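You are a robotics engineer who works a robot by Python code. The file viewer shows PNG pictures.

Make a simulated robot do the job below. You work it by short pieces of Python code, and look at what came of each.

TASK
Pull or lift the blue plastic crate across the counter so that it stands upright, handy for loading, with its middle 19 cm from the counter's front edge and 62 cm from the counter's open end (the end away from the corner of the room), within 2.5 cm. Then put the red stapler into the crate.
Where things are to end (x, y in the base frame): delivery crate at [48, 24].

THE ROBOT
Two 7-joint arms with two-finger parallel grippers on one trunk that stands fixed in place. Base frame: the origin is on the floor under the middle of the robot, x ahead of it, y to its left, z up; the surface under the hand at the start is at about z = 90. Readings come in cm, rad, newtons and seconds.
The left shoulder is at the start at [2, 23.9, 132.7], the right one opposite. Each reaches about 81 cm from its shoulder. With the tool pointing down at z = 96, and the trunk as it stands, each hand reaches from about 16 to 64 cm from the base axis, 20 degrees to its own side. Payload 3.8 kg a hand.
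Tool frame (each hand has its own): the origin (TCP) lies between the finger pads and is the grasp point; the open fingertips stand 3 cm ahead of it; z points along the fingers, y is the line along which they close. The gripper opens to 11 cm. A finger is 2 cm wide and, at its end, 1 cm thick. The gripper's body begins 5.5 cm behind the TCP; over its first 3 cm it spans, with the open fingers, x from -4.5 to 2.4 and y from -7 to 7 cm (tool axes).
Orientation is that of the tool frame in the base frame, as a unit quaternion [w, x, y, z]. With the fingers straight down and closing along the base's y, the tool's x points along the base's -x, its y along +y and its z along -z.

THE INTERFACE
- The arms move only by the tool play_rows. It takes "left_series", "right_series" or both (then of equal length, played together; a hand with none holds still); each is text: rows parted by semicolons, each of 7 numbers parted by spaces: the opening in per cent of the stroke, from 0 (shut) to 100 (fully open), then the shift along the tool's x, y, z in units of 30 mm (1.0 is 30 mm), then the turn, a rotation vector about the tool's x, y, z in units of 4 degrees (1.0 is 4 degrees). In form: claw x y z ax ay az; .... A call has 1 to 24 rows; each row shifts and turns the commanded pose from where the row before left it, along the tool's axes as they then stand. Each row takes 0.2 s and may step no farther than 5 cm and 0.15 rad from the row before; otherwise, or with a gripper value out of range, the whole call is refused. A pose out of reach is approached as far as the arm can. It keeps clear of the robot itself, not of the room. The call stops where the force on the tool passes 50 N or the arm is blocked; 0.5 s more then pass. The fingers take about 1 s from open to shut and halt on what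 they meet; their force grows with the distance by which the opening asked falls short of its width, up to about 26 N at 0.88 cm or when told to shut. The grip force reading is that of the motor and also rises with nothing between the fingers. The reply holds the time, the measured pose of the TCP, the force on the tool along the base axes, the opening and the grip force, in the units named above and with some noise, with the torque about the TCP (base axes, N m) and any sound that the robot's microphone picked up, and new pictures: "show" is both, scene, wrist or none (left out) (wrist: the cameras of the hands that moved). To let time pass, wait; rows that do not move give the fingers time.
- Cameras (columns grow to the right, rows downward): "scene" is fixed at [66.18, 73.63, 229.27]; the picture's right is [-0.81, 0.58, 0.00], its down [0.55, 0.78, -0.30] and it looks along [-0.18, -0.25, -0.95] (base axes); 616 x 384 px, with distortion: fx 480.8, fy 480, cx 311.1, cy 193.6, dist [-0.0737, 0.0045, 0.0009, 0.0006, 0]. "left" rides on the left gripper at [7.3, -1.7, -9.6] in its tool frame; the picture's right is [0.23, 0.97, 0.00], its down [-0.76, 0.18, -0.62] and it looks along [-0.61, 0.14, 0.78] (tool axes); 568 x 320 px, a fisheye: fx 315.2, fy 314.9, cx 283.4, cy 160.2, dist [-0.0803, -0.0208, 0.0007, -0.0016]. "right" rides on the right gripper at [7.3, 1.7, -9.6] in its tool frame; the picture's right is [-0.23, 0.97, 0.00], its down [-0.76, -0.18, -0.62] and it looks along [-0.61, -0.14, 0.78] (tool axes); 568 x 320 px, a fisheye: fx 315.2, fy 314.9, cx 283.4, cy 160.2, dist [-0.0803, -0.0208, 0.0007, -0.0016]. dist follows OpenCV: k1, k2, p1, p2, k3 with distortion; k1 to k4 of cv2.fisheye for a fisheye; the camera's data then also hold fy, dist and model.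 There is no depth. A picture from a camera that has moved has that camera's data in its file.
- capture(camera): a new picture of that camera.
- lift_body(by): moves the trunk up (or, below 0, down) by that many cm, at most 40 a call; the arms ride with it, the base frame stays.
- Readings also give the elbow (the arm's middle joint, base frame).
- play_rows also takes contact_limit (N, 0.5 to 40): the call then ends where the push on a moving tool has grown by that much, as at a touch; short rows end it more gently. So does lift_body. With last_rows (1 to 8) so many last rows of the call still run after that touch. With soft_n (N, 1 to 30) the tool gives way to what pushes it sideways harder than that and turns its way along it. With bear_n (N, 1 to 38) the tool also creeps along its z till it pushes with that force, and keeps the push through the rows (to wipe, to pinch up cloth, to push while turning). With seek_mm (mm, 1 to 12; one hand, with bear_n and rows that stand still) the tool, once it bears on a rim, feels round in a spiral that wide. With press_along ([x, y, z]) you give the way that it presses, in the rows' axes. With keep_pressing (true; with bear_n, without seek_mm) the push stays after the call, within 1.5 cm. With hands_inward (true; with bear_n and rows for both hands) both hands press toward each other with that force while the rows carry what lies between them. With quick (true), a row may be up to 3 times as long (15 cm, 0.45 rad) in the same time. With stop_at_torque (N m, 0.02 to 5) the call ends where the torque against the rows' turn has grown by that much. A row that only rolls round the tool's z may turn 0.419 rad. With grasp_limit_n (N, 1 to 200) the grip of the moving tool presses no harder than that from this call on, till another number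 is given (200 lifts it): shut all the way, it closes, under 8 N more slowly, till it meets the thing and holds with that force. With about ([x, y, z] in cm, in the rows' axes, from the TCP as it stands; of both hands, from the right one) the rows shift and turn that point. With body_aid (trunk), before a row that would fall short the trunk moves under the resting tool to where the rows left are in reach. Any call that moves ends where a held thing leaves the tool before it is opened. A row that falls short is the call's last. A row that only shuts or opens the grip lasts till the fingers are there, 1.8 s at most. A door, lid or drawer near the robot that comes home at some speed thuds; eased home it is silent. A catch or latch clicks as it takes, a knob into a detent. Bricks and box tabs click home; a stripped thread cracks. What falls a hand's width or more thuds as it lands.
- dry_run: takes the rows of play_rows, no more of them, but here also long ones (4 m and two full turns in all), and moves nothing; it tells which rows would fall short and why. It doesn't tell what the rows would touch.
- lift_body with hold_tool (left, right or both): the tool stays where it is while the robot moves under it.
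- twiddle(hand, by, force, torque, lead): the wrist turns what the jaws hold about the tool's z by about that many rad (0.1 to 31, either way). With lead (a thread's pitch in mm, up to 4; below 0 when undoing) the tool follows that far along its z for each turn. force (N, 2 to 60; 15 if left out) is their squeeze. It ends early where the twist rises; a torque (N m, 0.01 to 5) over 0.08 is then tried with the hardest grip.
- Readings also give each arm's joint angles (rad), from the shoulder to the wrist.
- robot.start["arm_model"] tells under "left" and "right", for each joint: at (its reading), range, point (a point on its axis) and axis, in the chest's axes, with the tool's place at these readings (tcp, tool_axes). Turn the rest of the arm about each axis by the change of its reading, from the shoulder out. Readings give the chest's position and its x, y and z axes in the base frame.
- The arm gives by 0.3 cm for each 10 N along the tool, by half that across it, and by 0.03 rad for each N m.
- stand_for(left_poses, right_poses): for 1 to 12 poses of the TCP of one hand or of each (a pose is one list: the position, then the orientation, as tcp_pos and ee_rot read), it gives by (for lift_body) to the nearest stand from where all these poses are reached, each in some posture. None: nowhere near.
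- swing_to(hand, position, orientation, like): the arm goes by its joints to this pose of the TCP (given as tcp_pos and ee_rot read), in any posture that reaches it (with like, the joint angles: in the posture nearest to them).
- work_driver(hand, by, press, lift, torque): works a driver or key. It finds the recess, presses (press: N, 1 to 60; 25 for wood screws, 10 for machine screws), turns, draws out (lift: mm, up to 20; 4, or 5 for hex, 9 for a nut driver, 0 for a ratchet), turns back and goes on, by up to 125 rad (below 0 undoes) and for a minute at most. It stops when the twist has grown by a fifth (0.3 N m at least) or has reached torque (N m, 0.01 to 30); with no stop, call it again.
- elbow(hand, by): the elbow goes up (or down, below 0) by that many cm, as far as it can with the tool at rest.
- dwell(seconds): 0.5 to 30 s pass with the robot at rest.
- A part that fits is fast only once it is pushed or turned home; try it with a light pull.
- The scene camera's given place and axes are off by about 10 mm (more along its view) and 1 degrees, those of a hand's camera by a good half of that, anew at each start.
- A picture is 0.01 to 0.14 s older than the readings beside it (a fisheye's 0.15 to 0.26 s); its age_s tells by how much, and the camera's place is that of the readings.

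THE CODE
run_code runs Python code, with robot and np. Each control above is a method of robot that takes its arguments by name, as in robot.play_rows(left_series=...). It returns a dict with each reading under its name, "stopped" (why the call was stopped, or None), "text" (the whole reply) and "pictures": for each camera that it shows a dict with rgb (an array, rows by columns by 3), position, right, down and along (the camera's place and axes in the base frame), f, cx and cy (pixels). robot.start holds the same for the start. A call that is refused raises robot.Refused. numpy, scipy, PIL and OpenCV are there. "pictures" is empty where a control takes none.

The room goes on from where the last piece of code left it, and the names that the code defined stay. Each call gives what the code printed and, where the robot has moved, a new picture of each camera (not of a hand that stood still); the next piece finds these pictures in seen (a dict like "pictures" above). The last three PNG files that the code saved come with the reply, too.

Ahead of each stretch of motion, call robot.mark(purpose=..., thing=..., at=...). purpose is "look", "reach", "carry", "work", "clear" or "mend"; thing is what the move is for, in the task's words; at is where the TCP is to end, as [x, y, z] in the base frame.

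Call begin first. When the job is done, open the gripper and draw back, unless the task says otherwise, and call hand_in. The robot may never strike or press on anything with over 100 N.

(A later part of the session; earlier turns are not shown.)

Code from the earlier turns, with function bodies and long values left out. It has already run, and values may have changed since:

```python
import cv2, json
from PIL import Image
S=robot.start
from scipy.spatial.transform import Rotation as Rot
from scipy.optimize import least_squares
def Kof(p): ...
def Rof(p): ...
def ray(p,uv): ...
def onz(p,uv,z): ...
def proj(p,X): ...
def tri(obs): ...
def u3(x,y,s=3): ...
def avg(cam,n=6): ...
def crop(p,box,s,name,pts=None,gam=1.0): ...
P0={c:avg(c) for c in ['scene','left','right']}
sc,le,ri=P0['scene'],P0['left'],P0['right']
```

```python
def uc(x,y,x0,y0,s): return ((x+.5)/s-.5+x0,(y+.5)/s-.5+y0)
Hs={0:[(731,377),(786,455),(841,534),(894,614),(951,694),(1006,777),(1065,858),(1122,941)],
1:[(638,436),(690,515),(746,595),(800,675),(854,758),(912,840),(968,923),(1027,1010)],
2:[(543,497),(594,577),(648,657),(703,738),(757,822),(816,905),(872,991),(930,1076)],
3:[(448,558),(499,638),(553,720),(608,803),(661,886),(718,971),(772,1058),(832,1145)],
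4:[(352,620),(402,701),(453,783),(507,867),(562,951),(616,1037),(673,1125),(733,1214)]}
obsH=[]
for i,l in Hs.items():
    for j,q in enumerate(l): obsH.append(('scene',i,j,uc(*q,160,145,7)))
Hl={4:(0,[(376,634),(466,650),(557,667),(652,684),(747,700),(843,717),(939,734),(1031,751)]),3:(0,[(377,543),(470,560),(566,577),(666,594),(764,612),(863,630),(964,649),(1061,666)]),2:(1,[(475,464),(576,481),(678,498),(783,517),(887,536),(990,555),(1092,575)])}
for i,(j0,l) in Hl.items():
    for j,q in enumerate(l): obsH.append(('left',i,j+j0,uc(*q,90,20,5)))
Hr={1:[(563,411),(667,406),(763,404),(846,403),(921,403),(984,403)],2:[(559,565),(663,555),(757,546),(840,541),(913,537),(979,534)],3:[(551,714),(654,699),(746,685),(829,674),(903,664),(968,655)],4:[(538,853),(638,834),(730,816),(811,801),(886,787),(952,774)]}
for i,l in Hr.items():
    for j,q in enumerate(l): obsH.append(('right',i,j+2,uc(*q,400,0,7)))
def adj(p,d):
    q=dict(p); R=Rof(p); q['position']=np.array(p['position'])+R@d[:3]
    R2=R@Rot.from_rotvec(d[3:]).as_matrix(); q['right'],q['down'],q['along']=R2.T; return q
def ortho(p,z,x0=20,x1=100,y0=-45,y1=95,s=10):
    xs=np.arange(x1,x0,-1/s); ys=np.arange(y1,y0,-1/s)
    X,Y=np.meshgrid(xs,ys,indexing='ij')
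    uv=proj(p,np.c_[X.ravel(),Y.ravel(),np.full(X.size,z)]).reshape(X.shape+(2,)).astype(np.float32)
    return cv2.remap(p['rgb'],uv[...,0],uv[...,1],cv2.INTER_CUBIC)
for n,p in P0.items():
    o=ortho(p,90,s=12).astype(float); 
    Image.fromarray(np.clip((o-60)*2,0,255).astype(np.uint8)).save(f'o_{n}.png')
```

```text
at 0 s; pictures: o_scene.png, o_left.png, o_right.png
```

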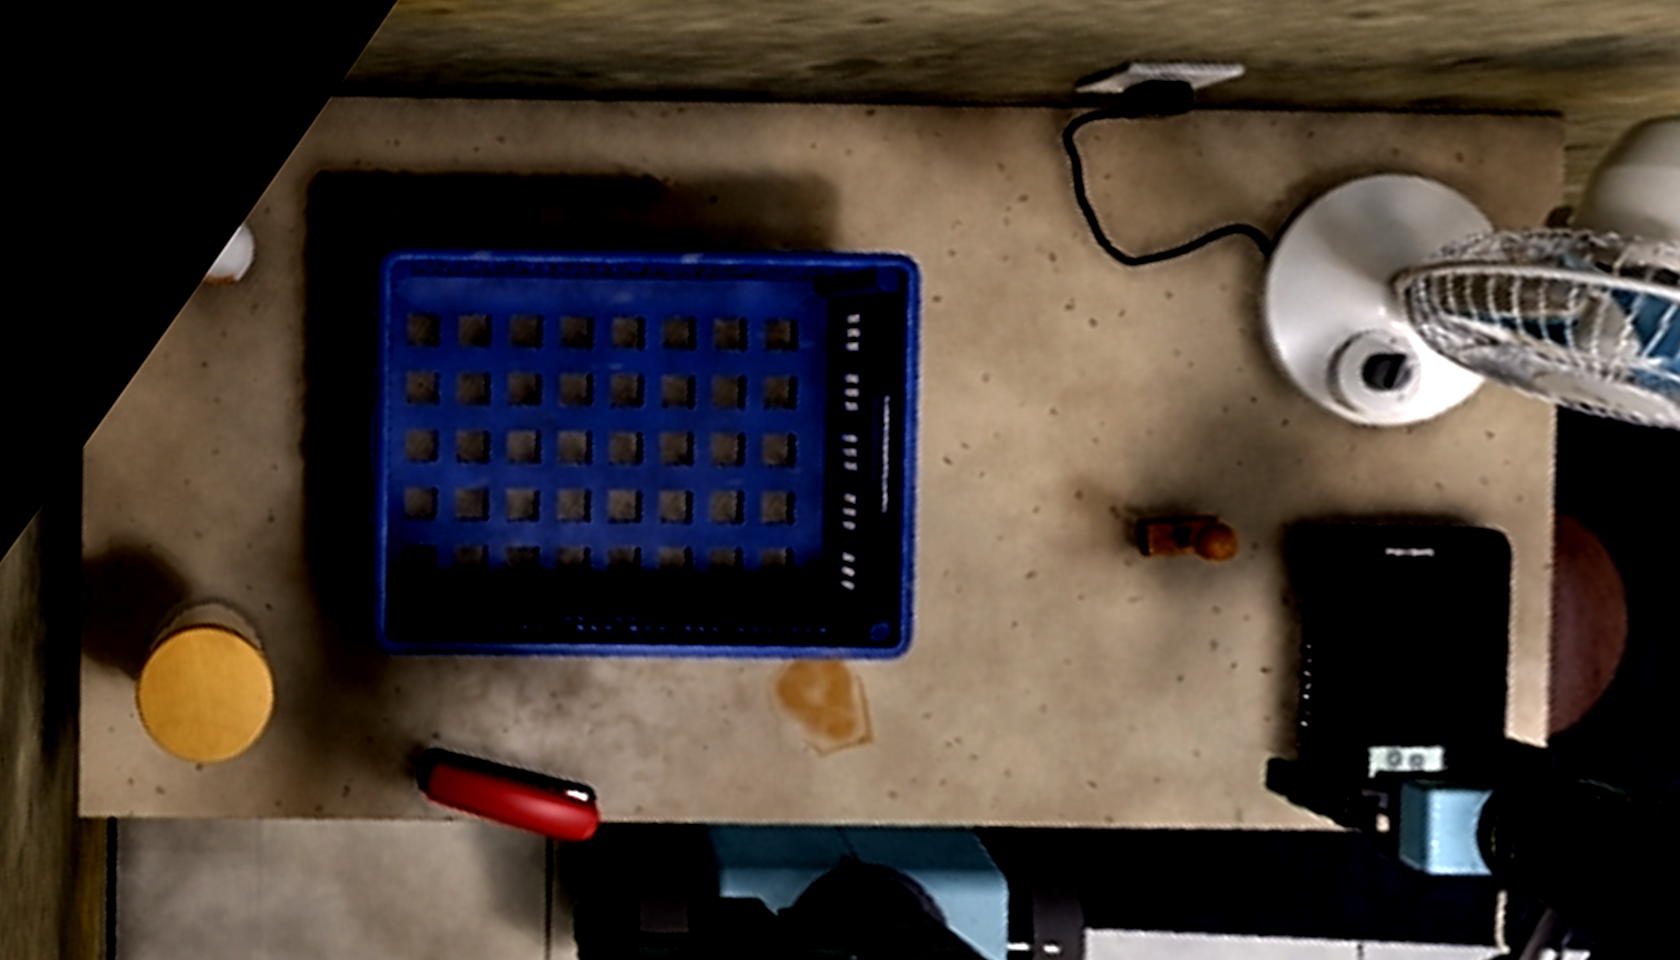

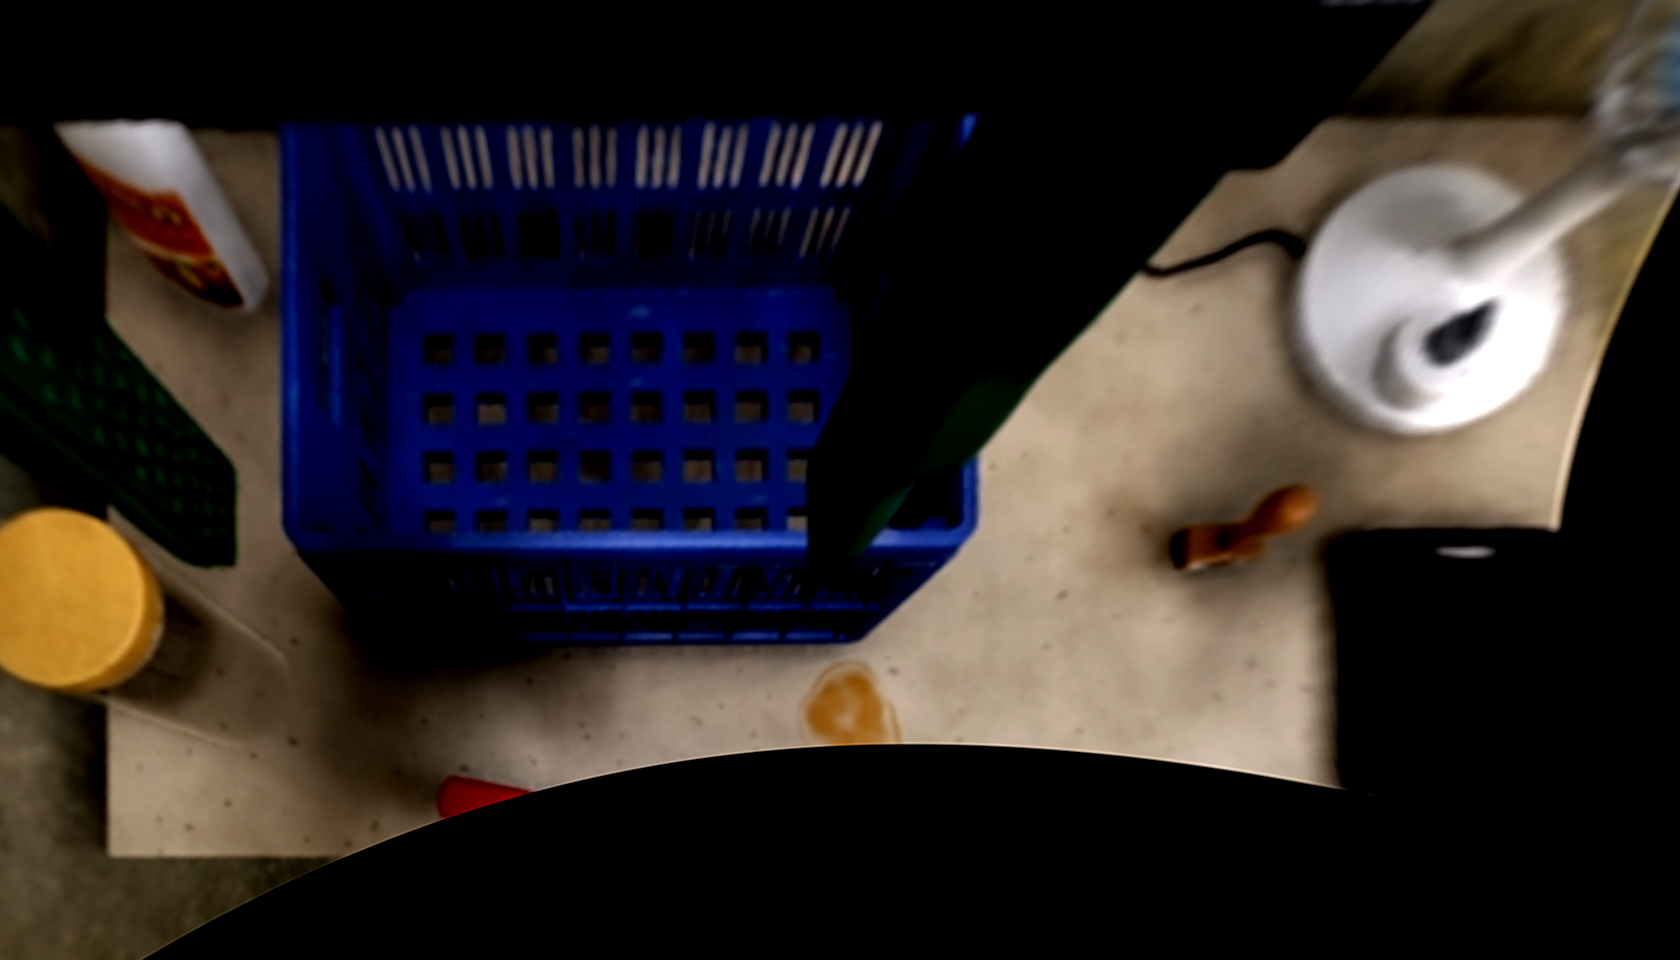

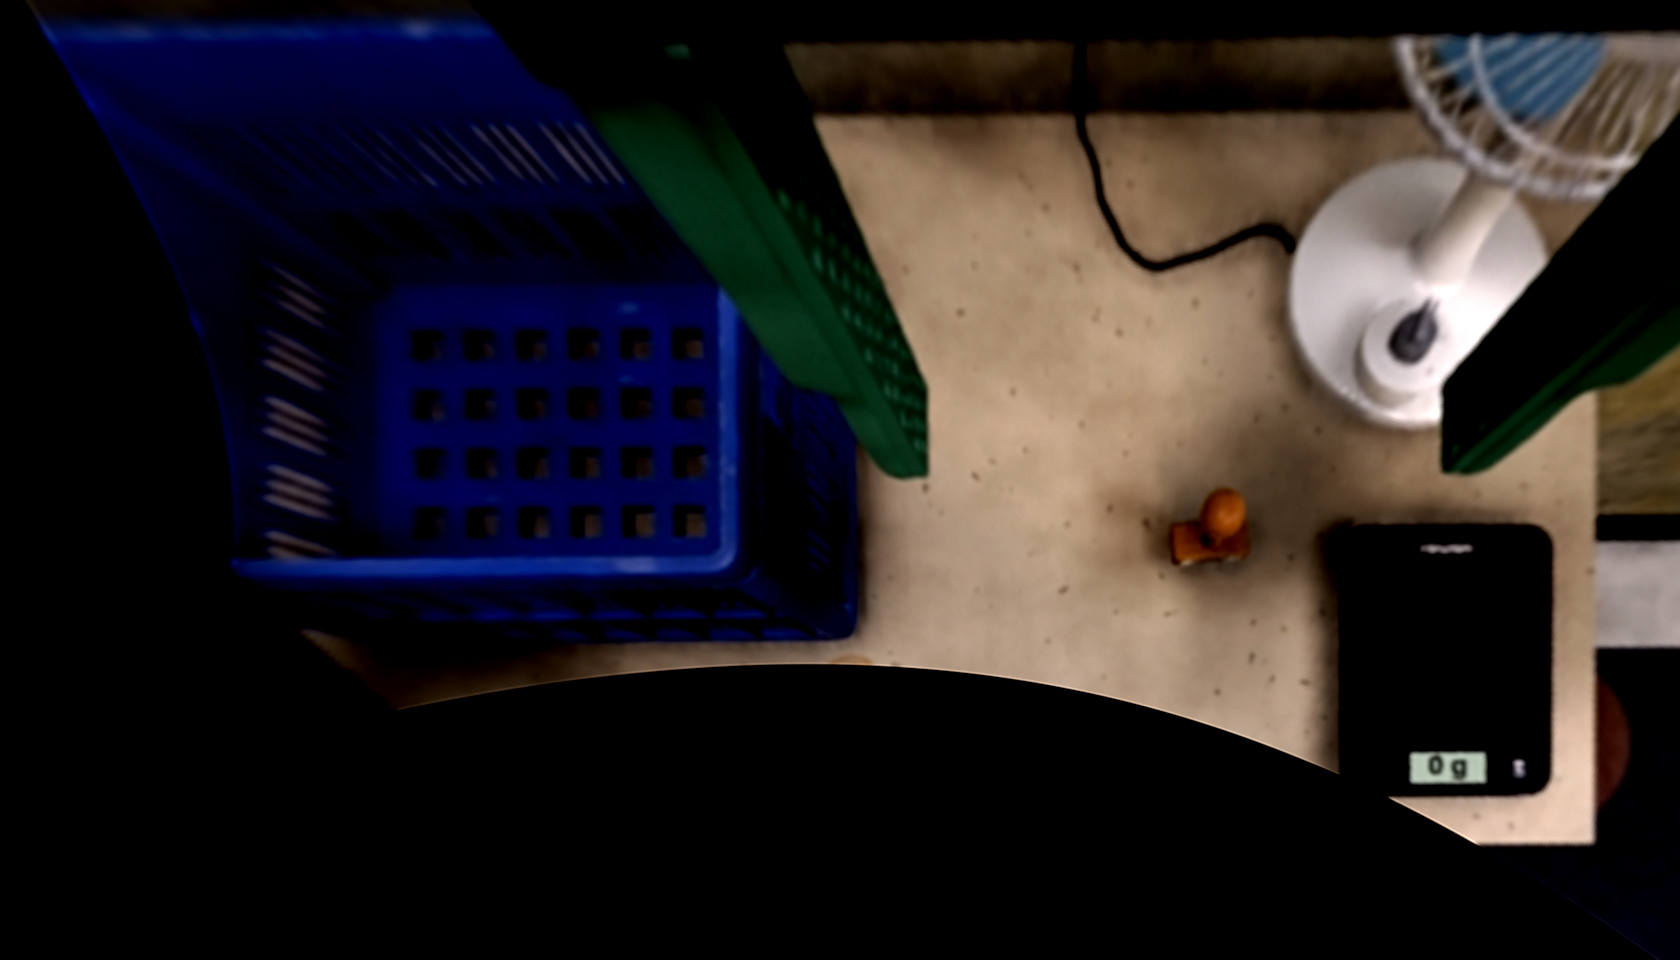

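```python
def o2uv(n,q,s=12): return proj(P0[n],[[100-q[1]/s,95-q[0]/s,90]])[0]
specks=[{'scene':(948,461),'right':(976,476)},{'scene':(1035,575),'right':(1063,590),'left':(1061,594)},{'scene':(936,298),'right':(960,312)},
{'scene':(268,606),'left':(294,641)},{'scene':(267,704),'left':(293,741)},{'scene':(347,790),'left':(375,826)},{'scene':(320,808),'left':(347,844)},{'scene':(201,764),'left':(227,803)},
{'scene':(741,677),'left':(766,699)},{'scene':(1238,666),'right':(1276,682)},{'scene':(1182,676),'right':(1217,691)},{'scene':(79,816),'left':(108,856)}]
specks=[{n:o2uv(n,q) for n,q in d.items()} for d in specks]
edges=[(0,0,'scene',(300,819)),(0,0,'scene',(700,823)),(0,0,'scene',(1200,828)),(0,0,'left',(300,856)),(0,0,'right',(1520,844)),
(1,1,'scene',(1563,130)),(1,1,'scene',(1556,450)),(1,1,'scene',(1549,720)),(1,1,'right',(1597,420)),(1,1,'right',(1594,830)),
(2,0,'scene',(400,97)),(2,0,'scene',(900,105)),(2,0,'scene',(1400,113)),(2,0,'right',(850,115)),(2,0,'right',(1350,110)),(2,0,'left',(1400,118)),
(3,1,'scene',(84,470)),(3,1,'left',(107,750)),(3,1,'left',(106,280))]
edges=[(e,ax,n,o2uv(n,q)) for e,ax,n,q in edges]
names=['scene','left','right']
sig={'scene':np.r_[.8,.8,1.5,[np.radians(.8)]*3],'left':np.r_[.4,.4,.7,[np.radians(.5)]*3],'right':np.r_[.4,.4,.7,[np.radians(.5)]*3]}
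def res(x,ret=False):
    C={n:adj(P0[n],x[6*k:6*k+6]) for k,n in enumerate(names)}
    zc,cx,cy,yaw,px,py,zf=x[18:25]; E=x[25:29]; SP=x[29:].reshape(-1,2)
    r=[x[6*k:6*k+6]/sig[n] for k,n in enumerate(names)]
    r.append([(zc-90)/.3,(E[0]-29)/.5,(E[1]+38)/.5])
    c,s=np.cos(yaw),np.sin(yaw)
    for n in names:
        o=[q for q in obsH if q[0]==n]
        a=np.array([(q[1]-2)*px for q in o]);b=np.array([(q[2]-3.5)*py for q in o])
        X=np.c_[cx+c*a-s*b,cy+s*a+c*b,np.full(len(o),zf)]
        r.append(((proj(C[n],X)-np.array([q[3] for q in o]))/.6).ravel())
    for d,P in zip(specks,SP):
        for n,uv in d.items(): r.append((proj(C[n],[[*P,zc]])[0]-uv)/.5)
    for e,ax,n,uv in edges: r.append([(onz(C[n],[uv],zc)[0,ax]-E[e])/.2])
    if ret: return C
    return np.concatenate(r)
x0=np.r_[np.zeros(18),90,61,43,0,4.8,4.3,90.7,29,-38,90,86,np.concatenate([onz(sc,[d['scene']],90)[0,:2] for d in specks])]
sol=least_squares(res,x0); x=sol.x
cov=np.linalg.inv(sol.jac.T@sol.jac); sd=np.sqrt(np.diag(cov))
print(sol.cost*2,len(sol.fun))
D={n:x[6*k:6*k+6] for k,n in enumerate(names)}
for n in names: print(n,D[n][:3],np.degrees(D[n][3:]))
print(x[18:29]);print(sd[18:29], np.degrees(x[21]))
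C=res(x,True)
print('rim FR',tri([(C['scene'],uc(732,108,160,145,7)),(C['left'],uc(103,305,90,20,5)),(C['right'],uc(492,305,400,0,7))]))
print('rim FL',tri([(C['scene'],uc(1303,918,160,145,7)),(C['left'],uc(1402,527,90,20,5))]))
print('scuff back rim',tri([(C['scene'],uc(318,850,160,145,7)),(C['right'],uc(830,1303,400,0,7))]))
print('stamp',tri([(C['scene'],u3(591,342)),(C['left'],u3(109,241)),(C['right'],u3(755,291))]))
print('jar lid',tri([(C['scene'],u3(1167,925)),(C['left'],u3(1351,372))]))
```

```text
31.70659970682105 264
scene [ 0.16 -0.71 -0.56] [ 0.88  0.13 -0.83]
left [-0.    0.14 -0.02] [-0.06 -0.06  0.41]
right [-0.11  0.03 -0.03] [0.55 0.   0.32]
[ 89.88  60.71  43.37  -0.     4.81   4.26  90.86  29.04 -37.7   89.77
  86.45]
[0.27 0.33 0.32 0.   0.03 0.03 0.28 0.31 0.38 0.44 0.55] -0.138468727198567
rim FR (array([ 46.73,  24.22, 106.94]), [array([-0.4,  0. ]), array([ 0.1, -1.4]), array([0.8, 0.8])])
rim FL (array([ 46.9 ,  62.88, 106.64]), [array([-0.5, -0.2]), array([ 0.9, -0.3])])
scuff back rim (array([ 75.3 ,  40.39, 106.79]), [array([ 0., -0.]), array([-0.,  0.])])
stamp (array([53.94, -5.36, 96.08]), [array([-0.3,  0.1]), array([-0.2, -0.3]), array([ 0.6, -0.3])])
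jar lid (array([ 42.84,  75.74, 107.08]), [array([-0.3, -0. ]), array([ 0.4, -0.2])])
at 0 s; pictures: none, as the robot has not moved
```

```python
def orthog(p,z,x0,x1,y0,y1,s,name,gam=.75,step=5):
    o=ortho(p,z,x0,x1,y0,y1,s); o=(255*(o/255.)**gam).astype(np.uint8).copy(); g=o.copy()
    for X in np.arange(np.ceil(x0/step)*step,x1,step):
        v=int((x1-X)*s); cv2.line(g,(0,v),(o.shape[1],v),(255,255,0),1); cv2.putText(o,f'{X:.0f}',(2,v-2),0,.5,(255,255,0),1); cv2.putText(g,f'{X:.0f}',(2,v-2),0,.5,(255,255,0),1)
    for Y in np.arange(np.ceil(y0/step)*step,y1,step):
        u=int((y1-Y)*s); cv2.line(g,(u,0),(u,o.shape[0]),(255,255,0),1); cv2.putText(o,f'{Y:.0f}',(u+2,12),0,.5,(255,255,0),1); cv2.putText(g,f'{Y:.0f}',(u+2,12),0,.5,(255,255,0),1)
    Image.fromarray((.7*o+.3*g).astype(np.uint8)).save(name)
orthog(C['scene'],106.8,40,82,17,70,25,'a.png')
orthog(C['scene'],90,24,42,38,64,50,'b.png',step=2)
orthog(C['scene'],94.5,24,42,38,64,50,'c.png',step=2)
print(tri([(C['scene'],uc(1428,692,160,145,7)),(C['left'],u3(1027,47))]))
```

```text
(array([34.85, 57.16, 92.74]), [array([ 0., -0.]), array([-0.,  0.])])
at 0 s; pictures: a.png, b.png, c.png
```

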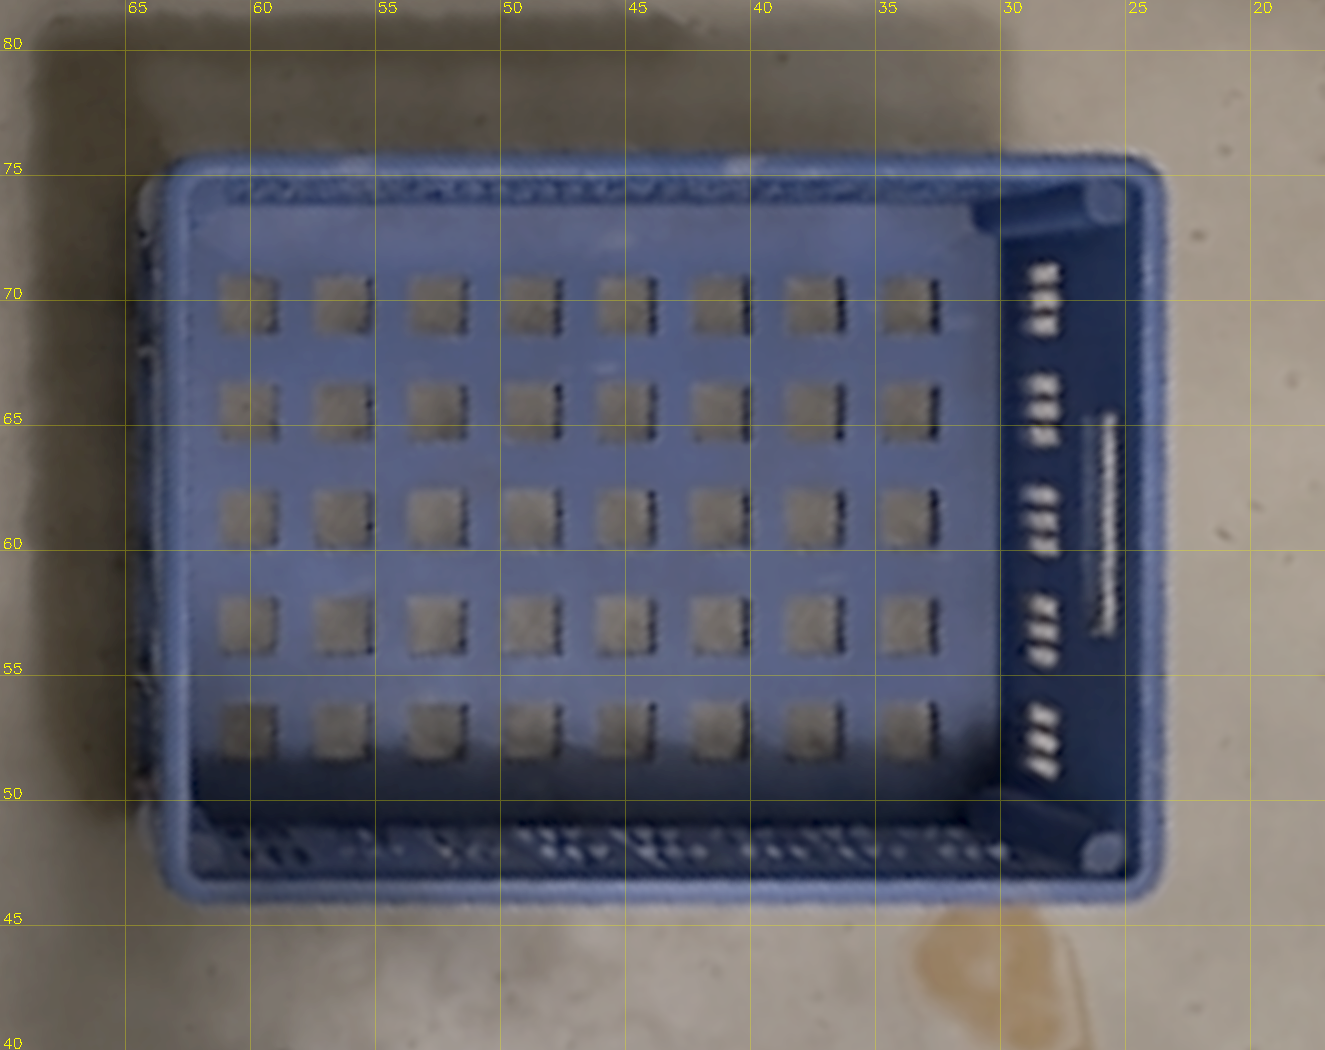

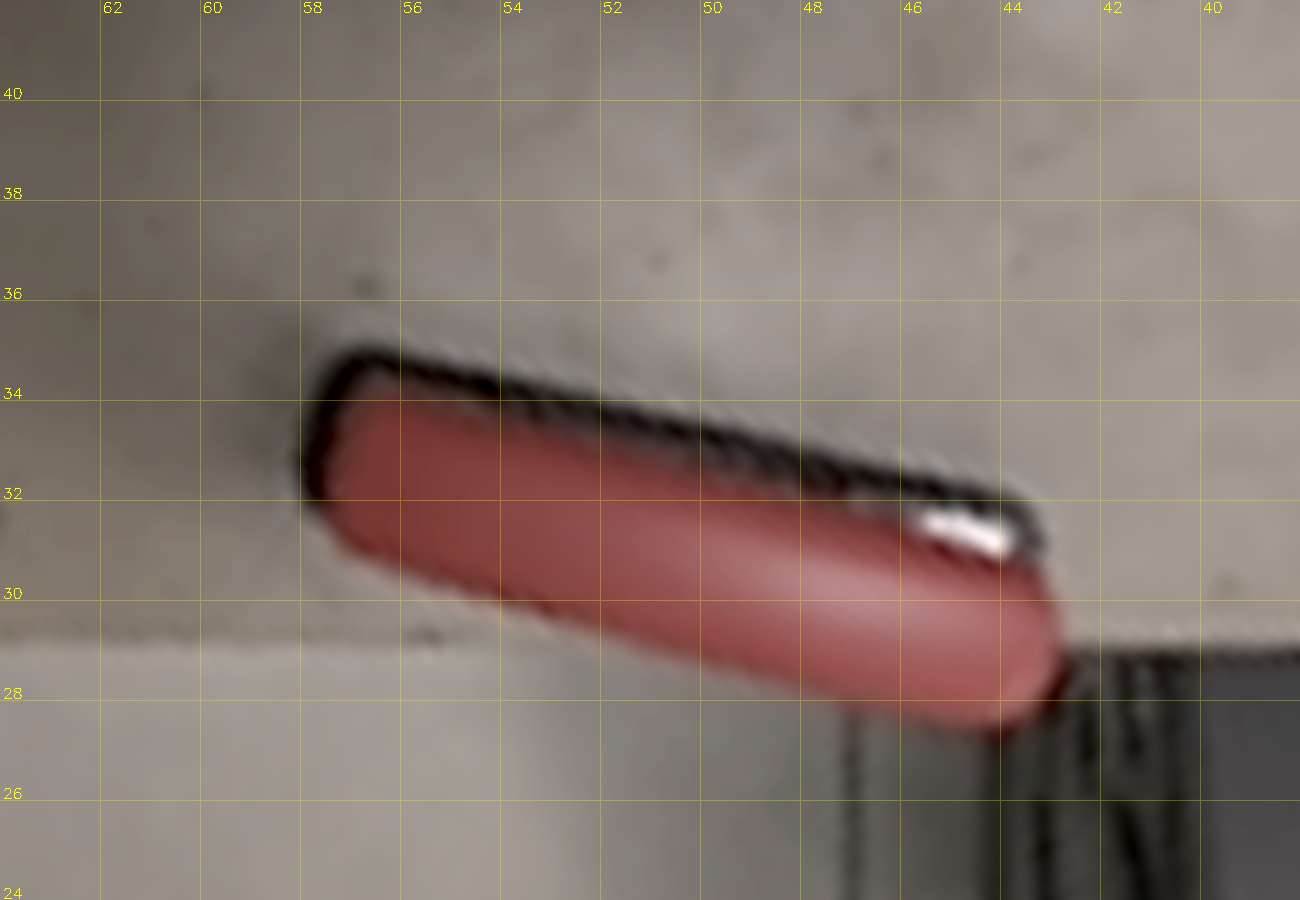

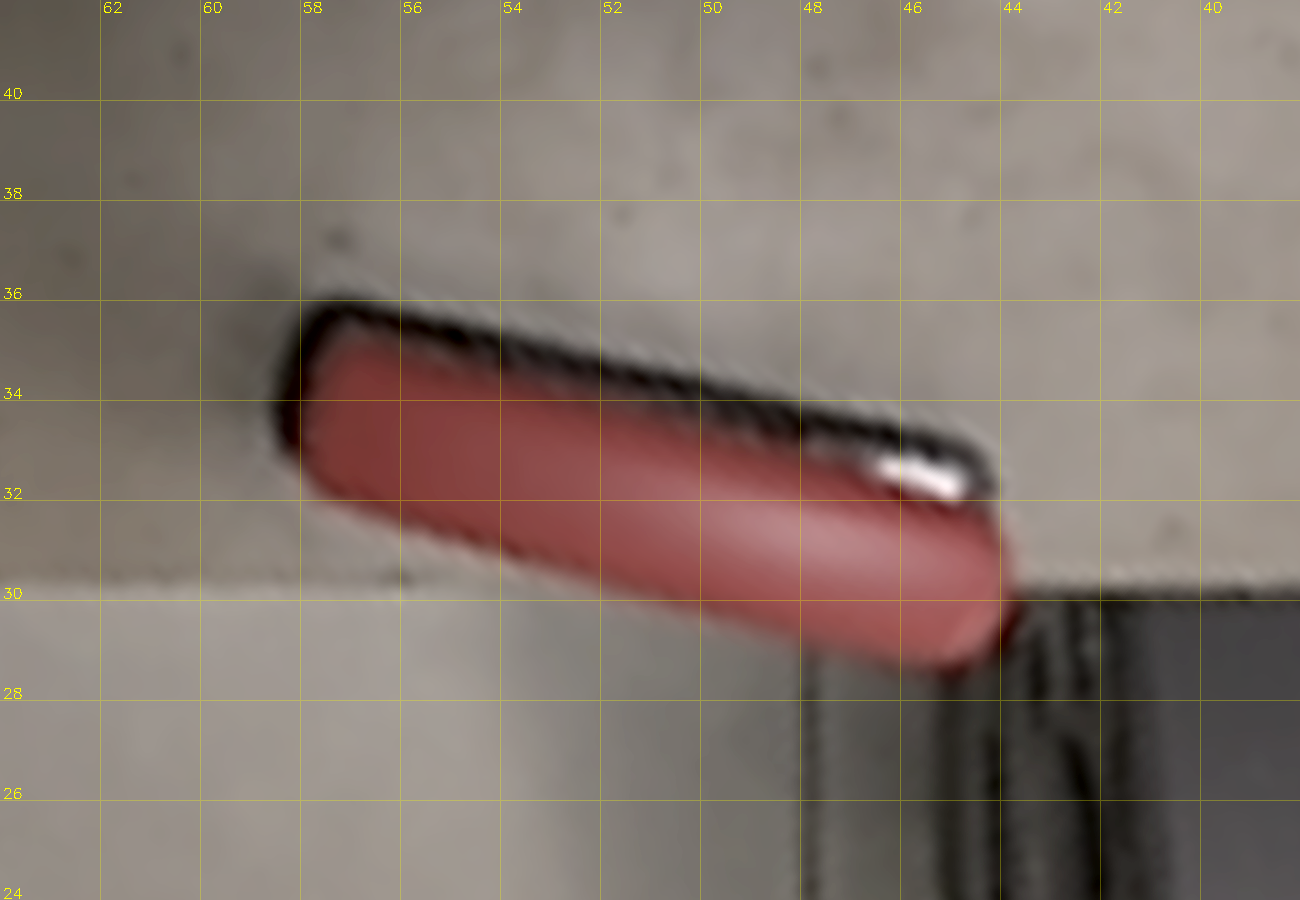

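```python
from scipy.spatial.transform import Slerp
def q2R(q): return Rot.from_quat([q[1],q[2],q[3],q[0]])
def R2q(R): q=R.as_quat(); return [q[3],q[0],q[1],q[2]]
Rdown=q2R([0,0,1,0])
def ori(yaw,tilt=0): return Rot.from_euler('z',yaw,degrees=True)*Rdown*Rot.from_euler('y',-tilt,degrees=True)
def rows_from(p0,R0,poses):
    out=[];p,R=np.array(p0,float),R0
    for pn,Rn,g in poses:
        d=R.inv().apply(np.array(pn)-p); w=(R.inv()*Rn).as_rotvec()
        out.append(f"{g:.1f} "+" ".join(f"{v:.4f}" for v in np.r_[d/3,np.degrees(w)/4])); p,R=np.array(pn,float),Rn
    return "; ".join(out)
def ease(n,a=.3):
    t=np.linspace(0,1,2001); v=np.minimum(1,np.minimum(t,1-t)/a+.08); s=np.cumsum(v); s=(s-s[0])/(s[-1]-s[0])
    return np.interp(np.arange(1,n+1)/n,t,s)
def bez(P,t):
    P=[np.array(p,float)[None,:].repeat(len(t),0) for p in P]
    while len(P)>1: P=[a*(1-t[:,None])+b*t[:,None] for a,b in zip(P[:-1],P[1:])]
    return P[0]
def path(ctrl,R0,R1,g0,g1,n,rspan=(0,1),gspan=(0,1),a=.3):
    t=np.linspace(0,1,1001);B=bez(ctrl,t);L=np.r_[0,np.cumsum(np.linalg.norm(np.diff(B,axis=0),axis=1))]
    s=ease(n,a);sl=Slerp([0,1],Rot.concatenate([R0,R1]))
    f=lambda u,sp: float(np.clip((u-sp[0])/(sp[1]-sp[0]),0,1))
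    return [(np.array([np.interp(u*L[-1],L,B[:,k]) for k in range(3)]),sl(f(u,rspan)),g0+(g1-g0)*f(u,gspan)) for u in s]
def steps(p0,R0,ps):
    P=[np.array(p0)]+[p[0] for p in ps];Rs=[R0]+[p[1] for p in ps]
    return max(np.linalg.norm(a-b) for a,b in zip(P[:-1],P[1:])),max((a.inv()*b).magnitude() for a,b in zip(Rs[:-1],Rs[1:]))
cp=np.array([34.05,46.88,134.32]);cR=Rdown
Rg=ori(-90,15);print(Rg.as_matrix())
Rs_=ori(-101.5,15)
plan=[([46.4,32,114],Rg,55),([46.4,30.8,105],Rg,55),([40,21,105],Rg,55),([33.9,11,105],Rg,55),([33.9,13,114],Rg,55),([31.8,51.5,110],Rs_,70),([31.8,51.5,93.7],Rs_,70),([31.8,52,114],Rs_,70),([48,25,114],Rs_,70),([48,25,94.7],Rs_,70)]
print(robot.dry_run(left_series=rows_from(cp,cR,plan))['text'])
crop(sc,(180,0,280,90),12,'a.png',gam=.6)
crop(sc,(320,80,420,200),10,'b.png',gam=.6)
```

```text
[[-0.    1.    0.  ]
 [ 0.97  0.   -0.26]
 [-0.26  0.   -0.97]]
left hand would fall short: row 4, 10 (row 4: joint 1, 2 at its end (1 is at the shoulder); short by 1.1 cm and 0.0 rad; another posture of the arm reaches the last pose; with body_aid the robot looks for a place from which the rows are in reach)
at 0 s; pictures: scene, a.png, b.png
```

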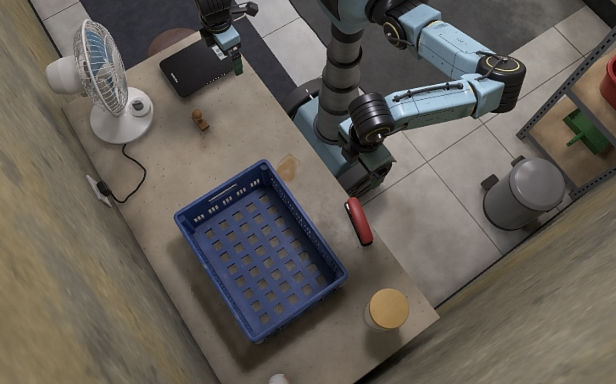

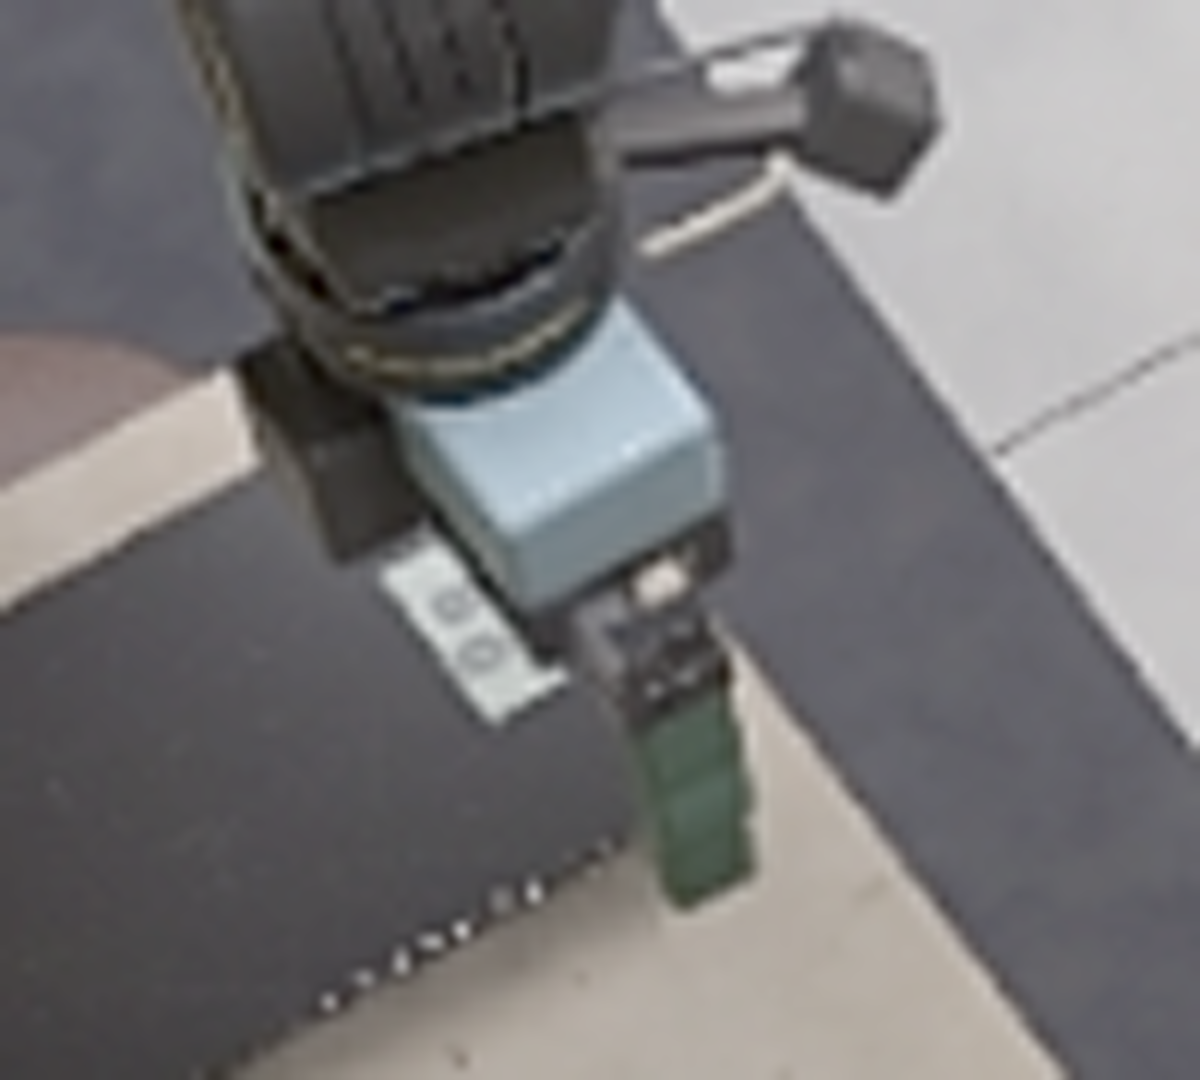

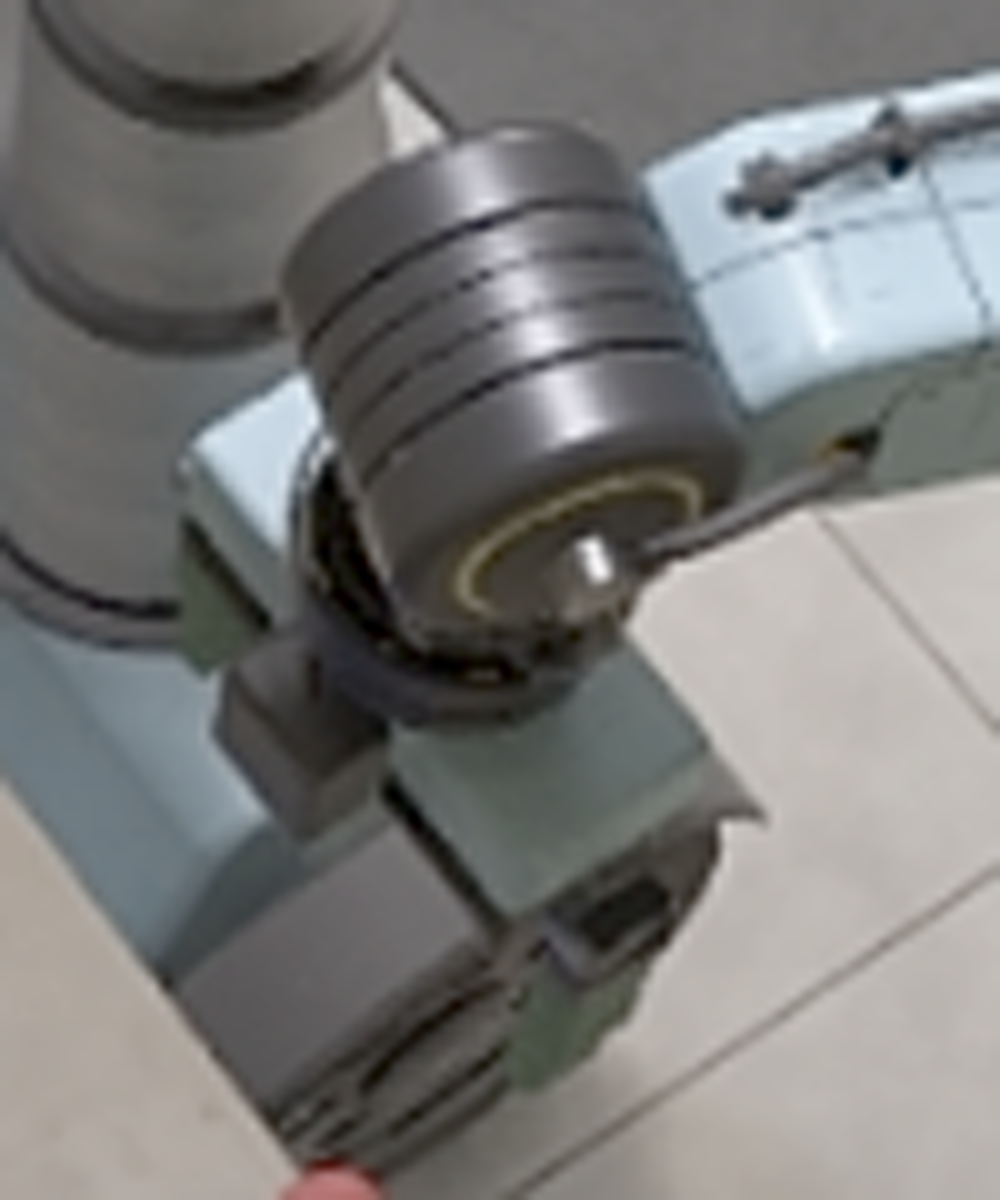

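```python
AM=S['arm_model'];chest=np.array([0.0,0.0,132.6])
def fk(h,q,ch=None):
    m=AM[h];ch=chest if ch is None else ch
    R=np.eye(3);t=np.zeros(3);pts=[]
    for i in range(7):
        p=np.array(m['point'][i]);a=np.array(m['axis'][i]);a=a/np.linalg.norm(a)
        pts.append(R@p+t+ch)
        Ri=Rot.from_rotvec(a*(q[i]-m['at'][i])).as_matrix()
        t=R@(p-Ri@p)+t;R=R@Ri
    return R@np.array(m['tcp'])+t+ch,Rot.from_matrix(R@np.array(m['tool_axes']).T),np.array(pts)
def ik(h,p,R,q0,w=.05):
    rg=np.array(AM[h]['range'])
    def f(q):
        a,b,_=fk(h,q); return np.r_[a-p,30*(b.inv()*R).as_rotvec(),w*(q-q0)]
    s=least_squares(f,np.clip(q0,rg[:,0]+.031,rg[:,1]-.031),bounds=(rg[:,0]+.03,rg[:,1]-.03)); return s.x,np.linalg.norm(s.fun[:6])
qs=np.array(AM['left']['at'])
for q0 in [qs,np.array([1.2,.7,-1.3,1.3,1.5,-1.5,-1.])]:
    q=q0
    for p,R,g in plan:
        q,e=ik('left',np.array(p),R,q); print(p,q,round(e,2),fk('left',q)[2][3])
    print()
```

```text
[46.4, 32, 114] [-0.99  2.21  0.73  1.66  2.15 -1.08 -1.15] 0.0 [ 20.67  48.53 142.19]
[46.4, 30.8, 105] [-1.12  2.33  0.57  1.63  2.22 -0.81 -1.22] 0.0 [ 24.22  46.05 140.54]
[40, 21, 105] [-1.    2.53  0.46  1.97  2.1  -0.53 -0.82] 0.0 [ 26.29  41.36 144.98]
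[33.9, 11, 105] [-1.12  2.54  0.74  2.21  1.6  -0.63 -0.14] 1.86 [ 27.85  40.61 142.62]
[33.9, 13, 114] [-0.97  2.44  0.86  2.24  1.86 -0.83 -0.3 ] 0.0 [ 24.59  42.91 145.86]
[31.8, 51.5, 110] [-1.01  1.5   0.92  1.72  1.78 -1.51 -1.69] 0.0 [  3.01  56.21 131.1 ]
[31.8, 51.5, 93.7] [-1.12  1.93  0.2   1.51  2.29 -0.74 -2.05] 0.0 [ 13.88  53.9  135.1 ]
[31.8, 52, 114] [-0.24  2.19 -0.42  1.72  2.51 -1.02 -2.08] 0.0 [  8.77  50.87 149.15]
[48, 25, 114] [-0.93  2.54  0.53  1.61  2.48 -0.94 -1.41] 0.0 [ 25.42  41.02 146.95]
[48, 25, 94.7] [-1.12  2.54  0.34  1.72  2.42 -0.48 -1.47] 7.32 [ 27.6   41.42 141.84]

[46.4, 32, 114] [ 1.27  1.05 -1.17  1.66  1.65 -1.58 -0.98] 0.0 [ 20.04  50.42 128.3 ]
[46.4, 30.8, 105] [ 1.13  1.01 -1.24  1.63  1.56 -1.39 -1.01] 0.0 [ 20.03  49.7  125.1 ]
[40, 21, 105] [ 1.09  0.97 -1.27  1.97  1.44 -1.37 -0.62] 0.0 [ 20.74  48.78 123.83]
[33.9, 11, 105] [ 1.07  0.77 -1.32  2.17  1.28 -1.42 -0.23] 0.0 [ 24.46  44.2  121.16]
[33.9, 13, 114] [ 1.23  0.82 -1.19  2.24  1.52 -1.55 -0.21] 0.0 [ 24.94  45.64 125.62]
[31.8, 51.5, 110] [ 1.17  1.63 -1.32  1.72  1.83 -1.45 -1.71] 0.0 [  3.23  56.23 132.88]
[31.8, 51.5, 93.7] [ 0.91  1.44 -1.49  1.51  1.82 -1.04 -1.85] 0.0 [  7.78  55.46 128.44]
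[31.8, 52, 114] [ 1.16  1.64 -1.19  1.71  1.85 -1.57 -1.7 ] 0.0 [  2.91  56.24 133.4 ]
[48, 25, 114] [ 1.36  0.87 -1.28  1.61  1.67 -1.58 -1.05] 0.0 [ 24.6   46.73 128.67]
[48, 25, 94.7] [ 1.07  0.78 -1.39  1.4   1.5  -1.23 -1.21] 0.0 [ 24.14  44.45 120.97]
at 0 s; pictures: none, as the robot has not moved
```

```python
pg=np.array([46.4,30.8,105.0]); pre=pg-9*Rg.as_matrix()[:,2]; print(pre)
for q0 in [np.array([1.2,.7,-1.3,1.3,1.5,-1.5,-1.]),np.array([.9,1.0,-1.0,1.6,1.5,-1.5,-1.]),np.array([.7,1.0,-.8,1.6,1.5,-1.6,-1.])]:
    qp,e=ik('left',pre,Rg,q0);print(qp,e)
    for u in np.linspace(0,1,9):
        a,b,pts=fk('left',qs+(qp-qs)*u); print('  ',a,b.as_matrix()[:,2],pts[3])
```

```text
[ 46.4   33.13 113.69]
[ 1.27  1.06 -1.17  1.64  1.66 -1.57 -1.01] 7.294604974040184e-05
   [ 34.03  46.87 134.34] [ 0.  0. -1.] [  5.4   52.69 146.98]
   [ 33.18  50.   131.19] [ 0.03 -0.08 -1.  ] [  3.63  54.37 143.38]
   [ 33.16  51.45 127.33] [ 0.05 -0.16 -0.99] [  3.06  55.5  139.47]
   [ 34.1   51.19 123.31] [ 0.06 -0.24 -0.97] [  3.73  56.07 135.63]
   [ 35.94  49.36 119.63] [ 0.05 -0.3  -0.95] [  5.56  56.06 132.23]
   [ 38.42  46.23 116.71] [ 0.04 -0.33 -0.94] [  8.36  55.48 129.59]
   [ 41.19  42.17 114.75] [ 0.02 -0.34 -0.94] [ 11.85  54.37 127.97]
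   [ 43.92  37.65 113.78] [ 0.   -0.32 -0.95] [ 15.71  52.77 127.53]
   [ 46.4   33.13 113.69] [-0.   -0.26 -0.97] [ 19.58  50.73 128.31]
[ 1.1   1.01 -0.93  1.64  1.56 -1.68 -1.01] 2.8489783122284456e-05
   [ 34.03  46.87 134.34] [ 0.  0. -1.] [  5.4   52.69 146.98]
   [ 33.26  49.93 131.28] [ 0.03 -0.07 -1.  ] [  3.85  54.41 143.24]
   [ 33.23  51.44 127.55] [ 0.04 -0.14 -0.99] [  3.41  55.55 139.21]
   [ 34.1   51.36 123.63] [ 0.05 -0.21 -0.98] [  4.1   56.08 135.22]
   [ 35.82  49.76 119.98] [ 0.04 -0.27 -0.96] [  5.86  56.01 131.59]
   [ 38.21  46.84 116.99] [ 0.03 -0.31 -0.95] [  8.56  55.34 128.61]
   [ 40.97  42.86 114.91] [ 0.01 -0.32 -0.95] [ 11.96  54.08 126.5 ]
   [ 43.78  38.18 113.83] [ 0.   -0.3  -0.95] [ 15.81  52.28 125.44]
   [ 46.4   33.13 113.69] [ 0.   -0.26 -0.97] [ 19.78  49.98 125.49]
[ 0.98  0.96 -0.75  1.64  1.49 -1.77 -1.01] 3.863132702583404e-05
   [ 34.03  46.87 134.34] [ 0.  0. -1.] [  5.4   52.69 146.98]
   [ 33.29  49.92 131.32] [ 0.02 -0.07 -1.  ] [  4.01  54.46 143.06]
   [ 33.26  51.47 127.64] [ 0.04 -0.13 -0.99] [  3.66  55.6  138.86]
   [ 34.08  51.48 123.76] [ 0.04 -0.2  -0.98] [  4.39  56.1  134.68]
   [ 35.74  50.   120.1 ] [ 0.04 -0.25 -0.97] [  6.15  55.94 130.83]
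   [ 38.08  47.19 117.07] [ 0.02 -0.29 -0.96] [  8.82  55.13 127.56]
   [ 40.83  43.25 114.93] [ 0.01 -0.3  -0.95] [ 12.2   53.68 125.11]
   [ 43.7   38.47 113.8 ] [-0.   -0.29 -0.96] [ 16.03  51.65 123.63]
   [ 46.4   33.13 113.69] [ 0.   -0.26 -0.97] [ 20.05  49.07 123.22]
at 0 s; pictures: none, as the robot has not moved
```

```python
qp,e=ik('left',pre,Rg,np.array([1.2,.7,-1.3,1.3,1.5,-1.5,-1.]))
robot.mark(purpose='reach',thing='blue plastic crate',at=[float(v) for v in pg])
r=robot.swing_to(hand='left',position=[float(v) for v in pre],orientation=[float(v) for v in R2q(Rg)],like=[float(v) for v in qp])
print(r['text'])
cp=pre.copy();cR=Rg
```

```text
t: 3.1
left_tcp_pos: [46.45, 33.19, 113.67]
left_ee_rot: [0.091, 0.702, 0.7, -0.093]
left_contact_force: [0.3, -0.4, 0.4]
left_ft_torque: [0.03, -0.03, 0.02]
left_grip_width: 11.02
left_gripper_force: 0.0
left_joint angles: [1.25, 1.058, -1.147, 1.641, 1.648, -1.588, -1.014]
left_elbow: [19.69, 50.89, 128.06]
right_tcp_pos: [42.22, 2.3, 128.8]
right_ee_rot: [0.0, 0.0, 1.0, 0.0]
right_contact_force: [0.2, 0.5, -0.2]
right_ft_torque: [-0.03, -0.01, -0.02]
right_grip_width: 11.0
right_gripper_force: 0.1
right_joint angles: [1.688, 0.103, -1.237, 1.452, -1.491, 1.925, -1.758]
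right_elbow: [34.08, -24.62, 137.22]
trunk travel left (down, up): [-42.3, 14.7]
chest position: [-0.05, -0.01, 132.6]
chest axes: [[1.0, -0.0001, 0.0], [0.0001, 1.0, -0.0001], [0.0, 0.0001, 1.0]]
at 3 s; pictures: scene, left
```

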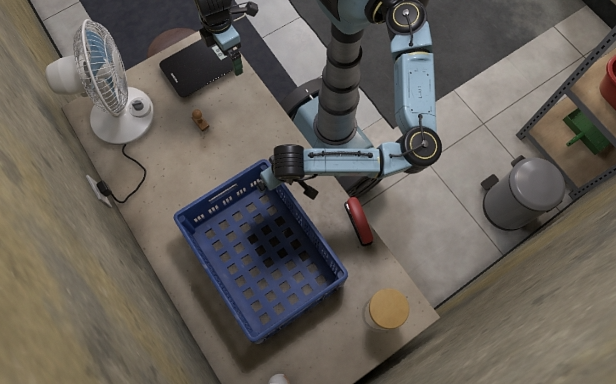

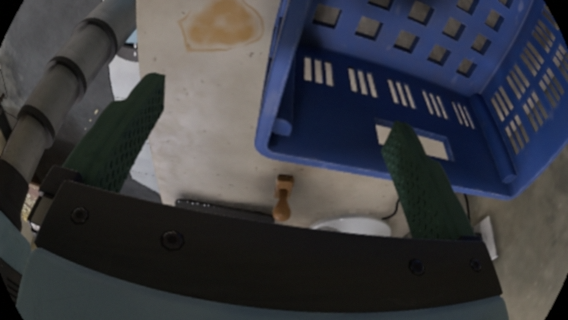

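```python
L1=adj(avg('left',4),D['left'])
pts=[[x_,y_,106.8] for x_ in (45.85,46.8) for y_ in (26,28,31,34,37)]+[[x_,24.4,106.8] for x_ in (50,60,70)]
crop(L1,(150,0,550,240),4,'a.png',proj(L1,pts),gam=.7)
```

```text
at 3 s; pictures: a.png
```

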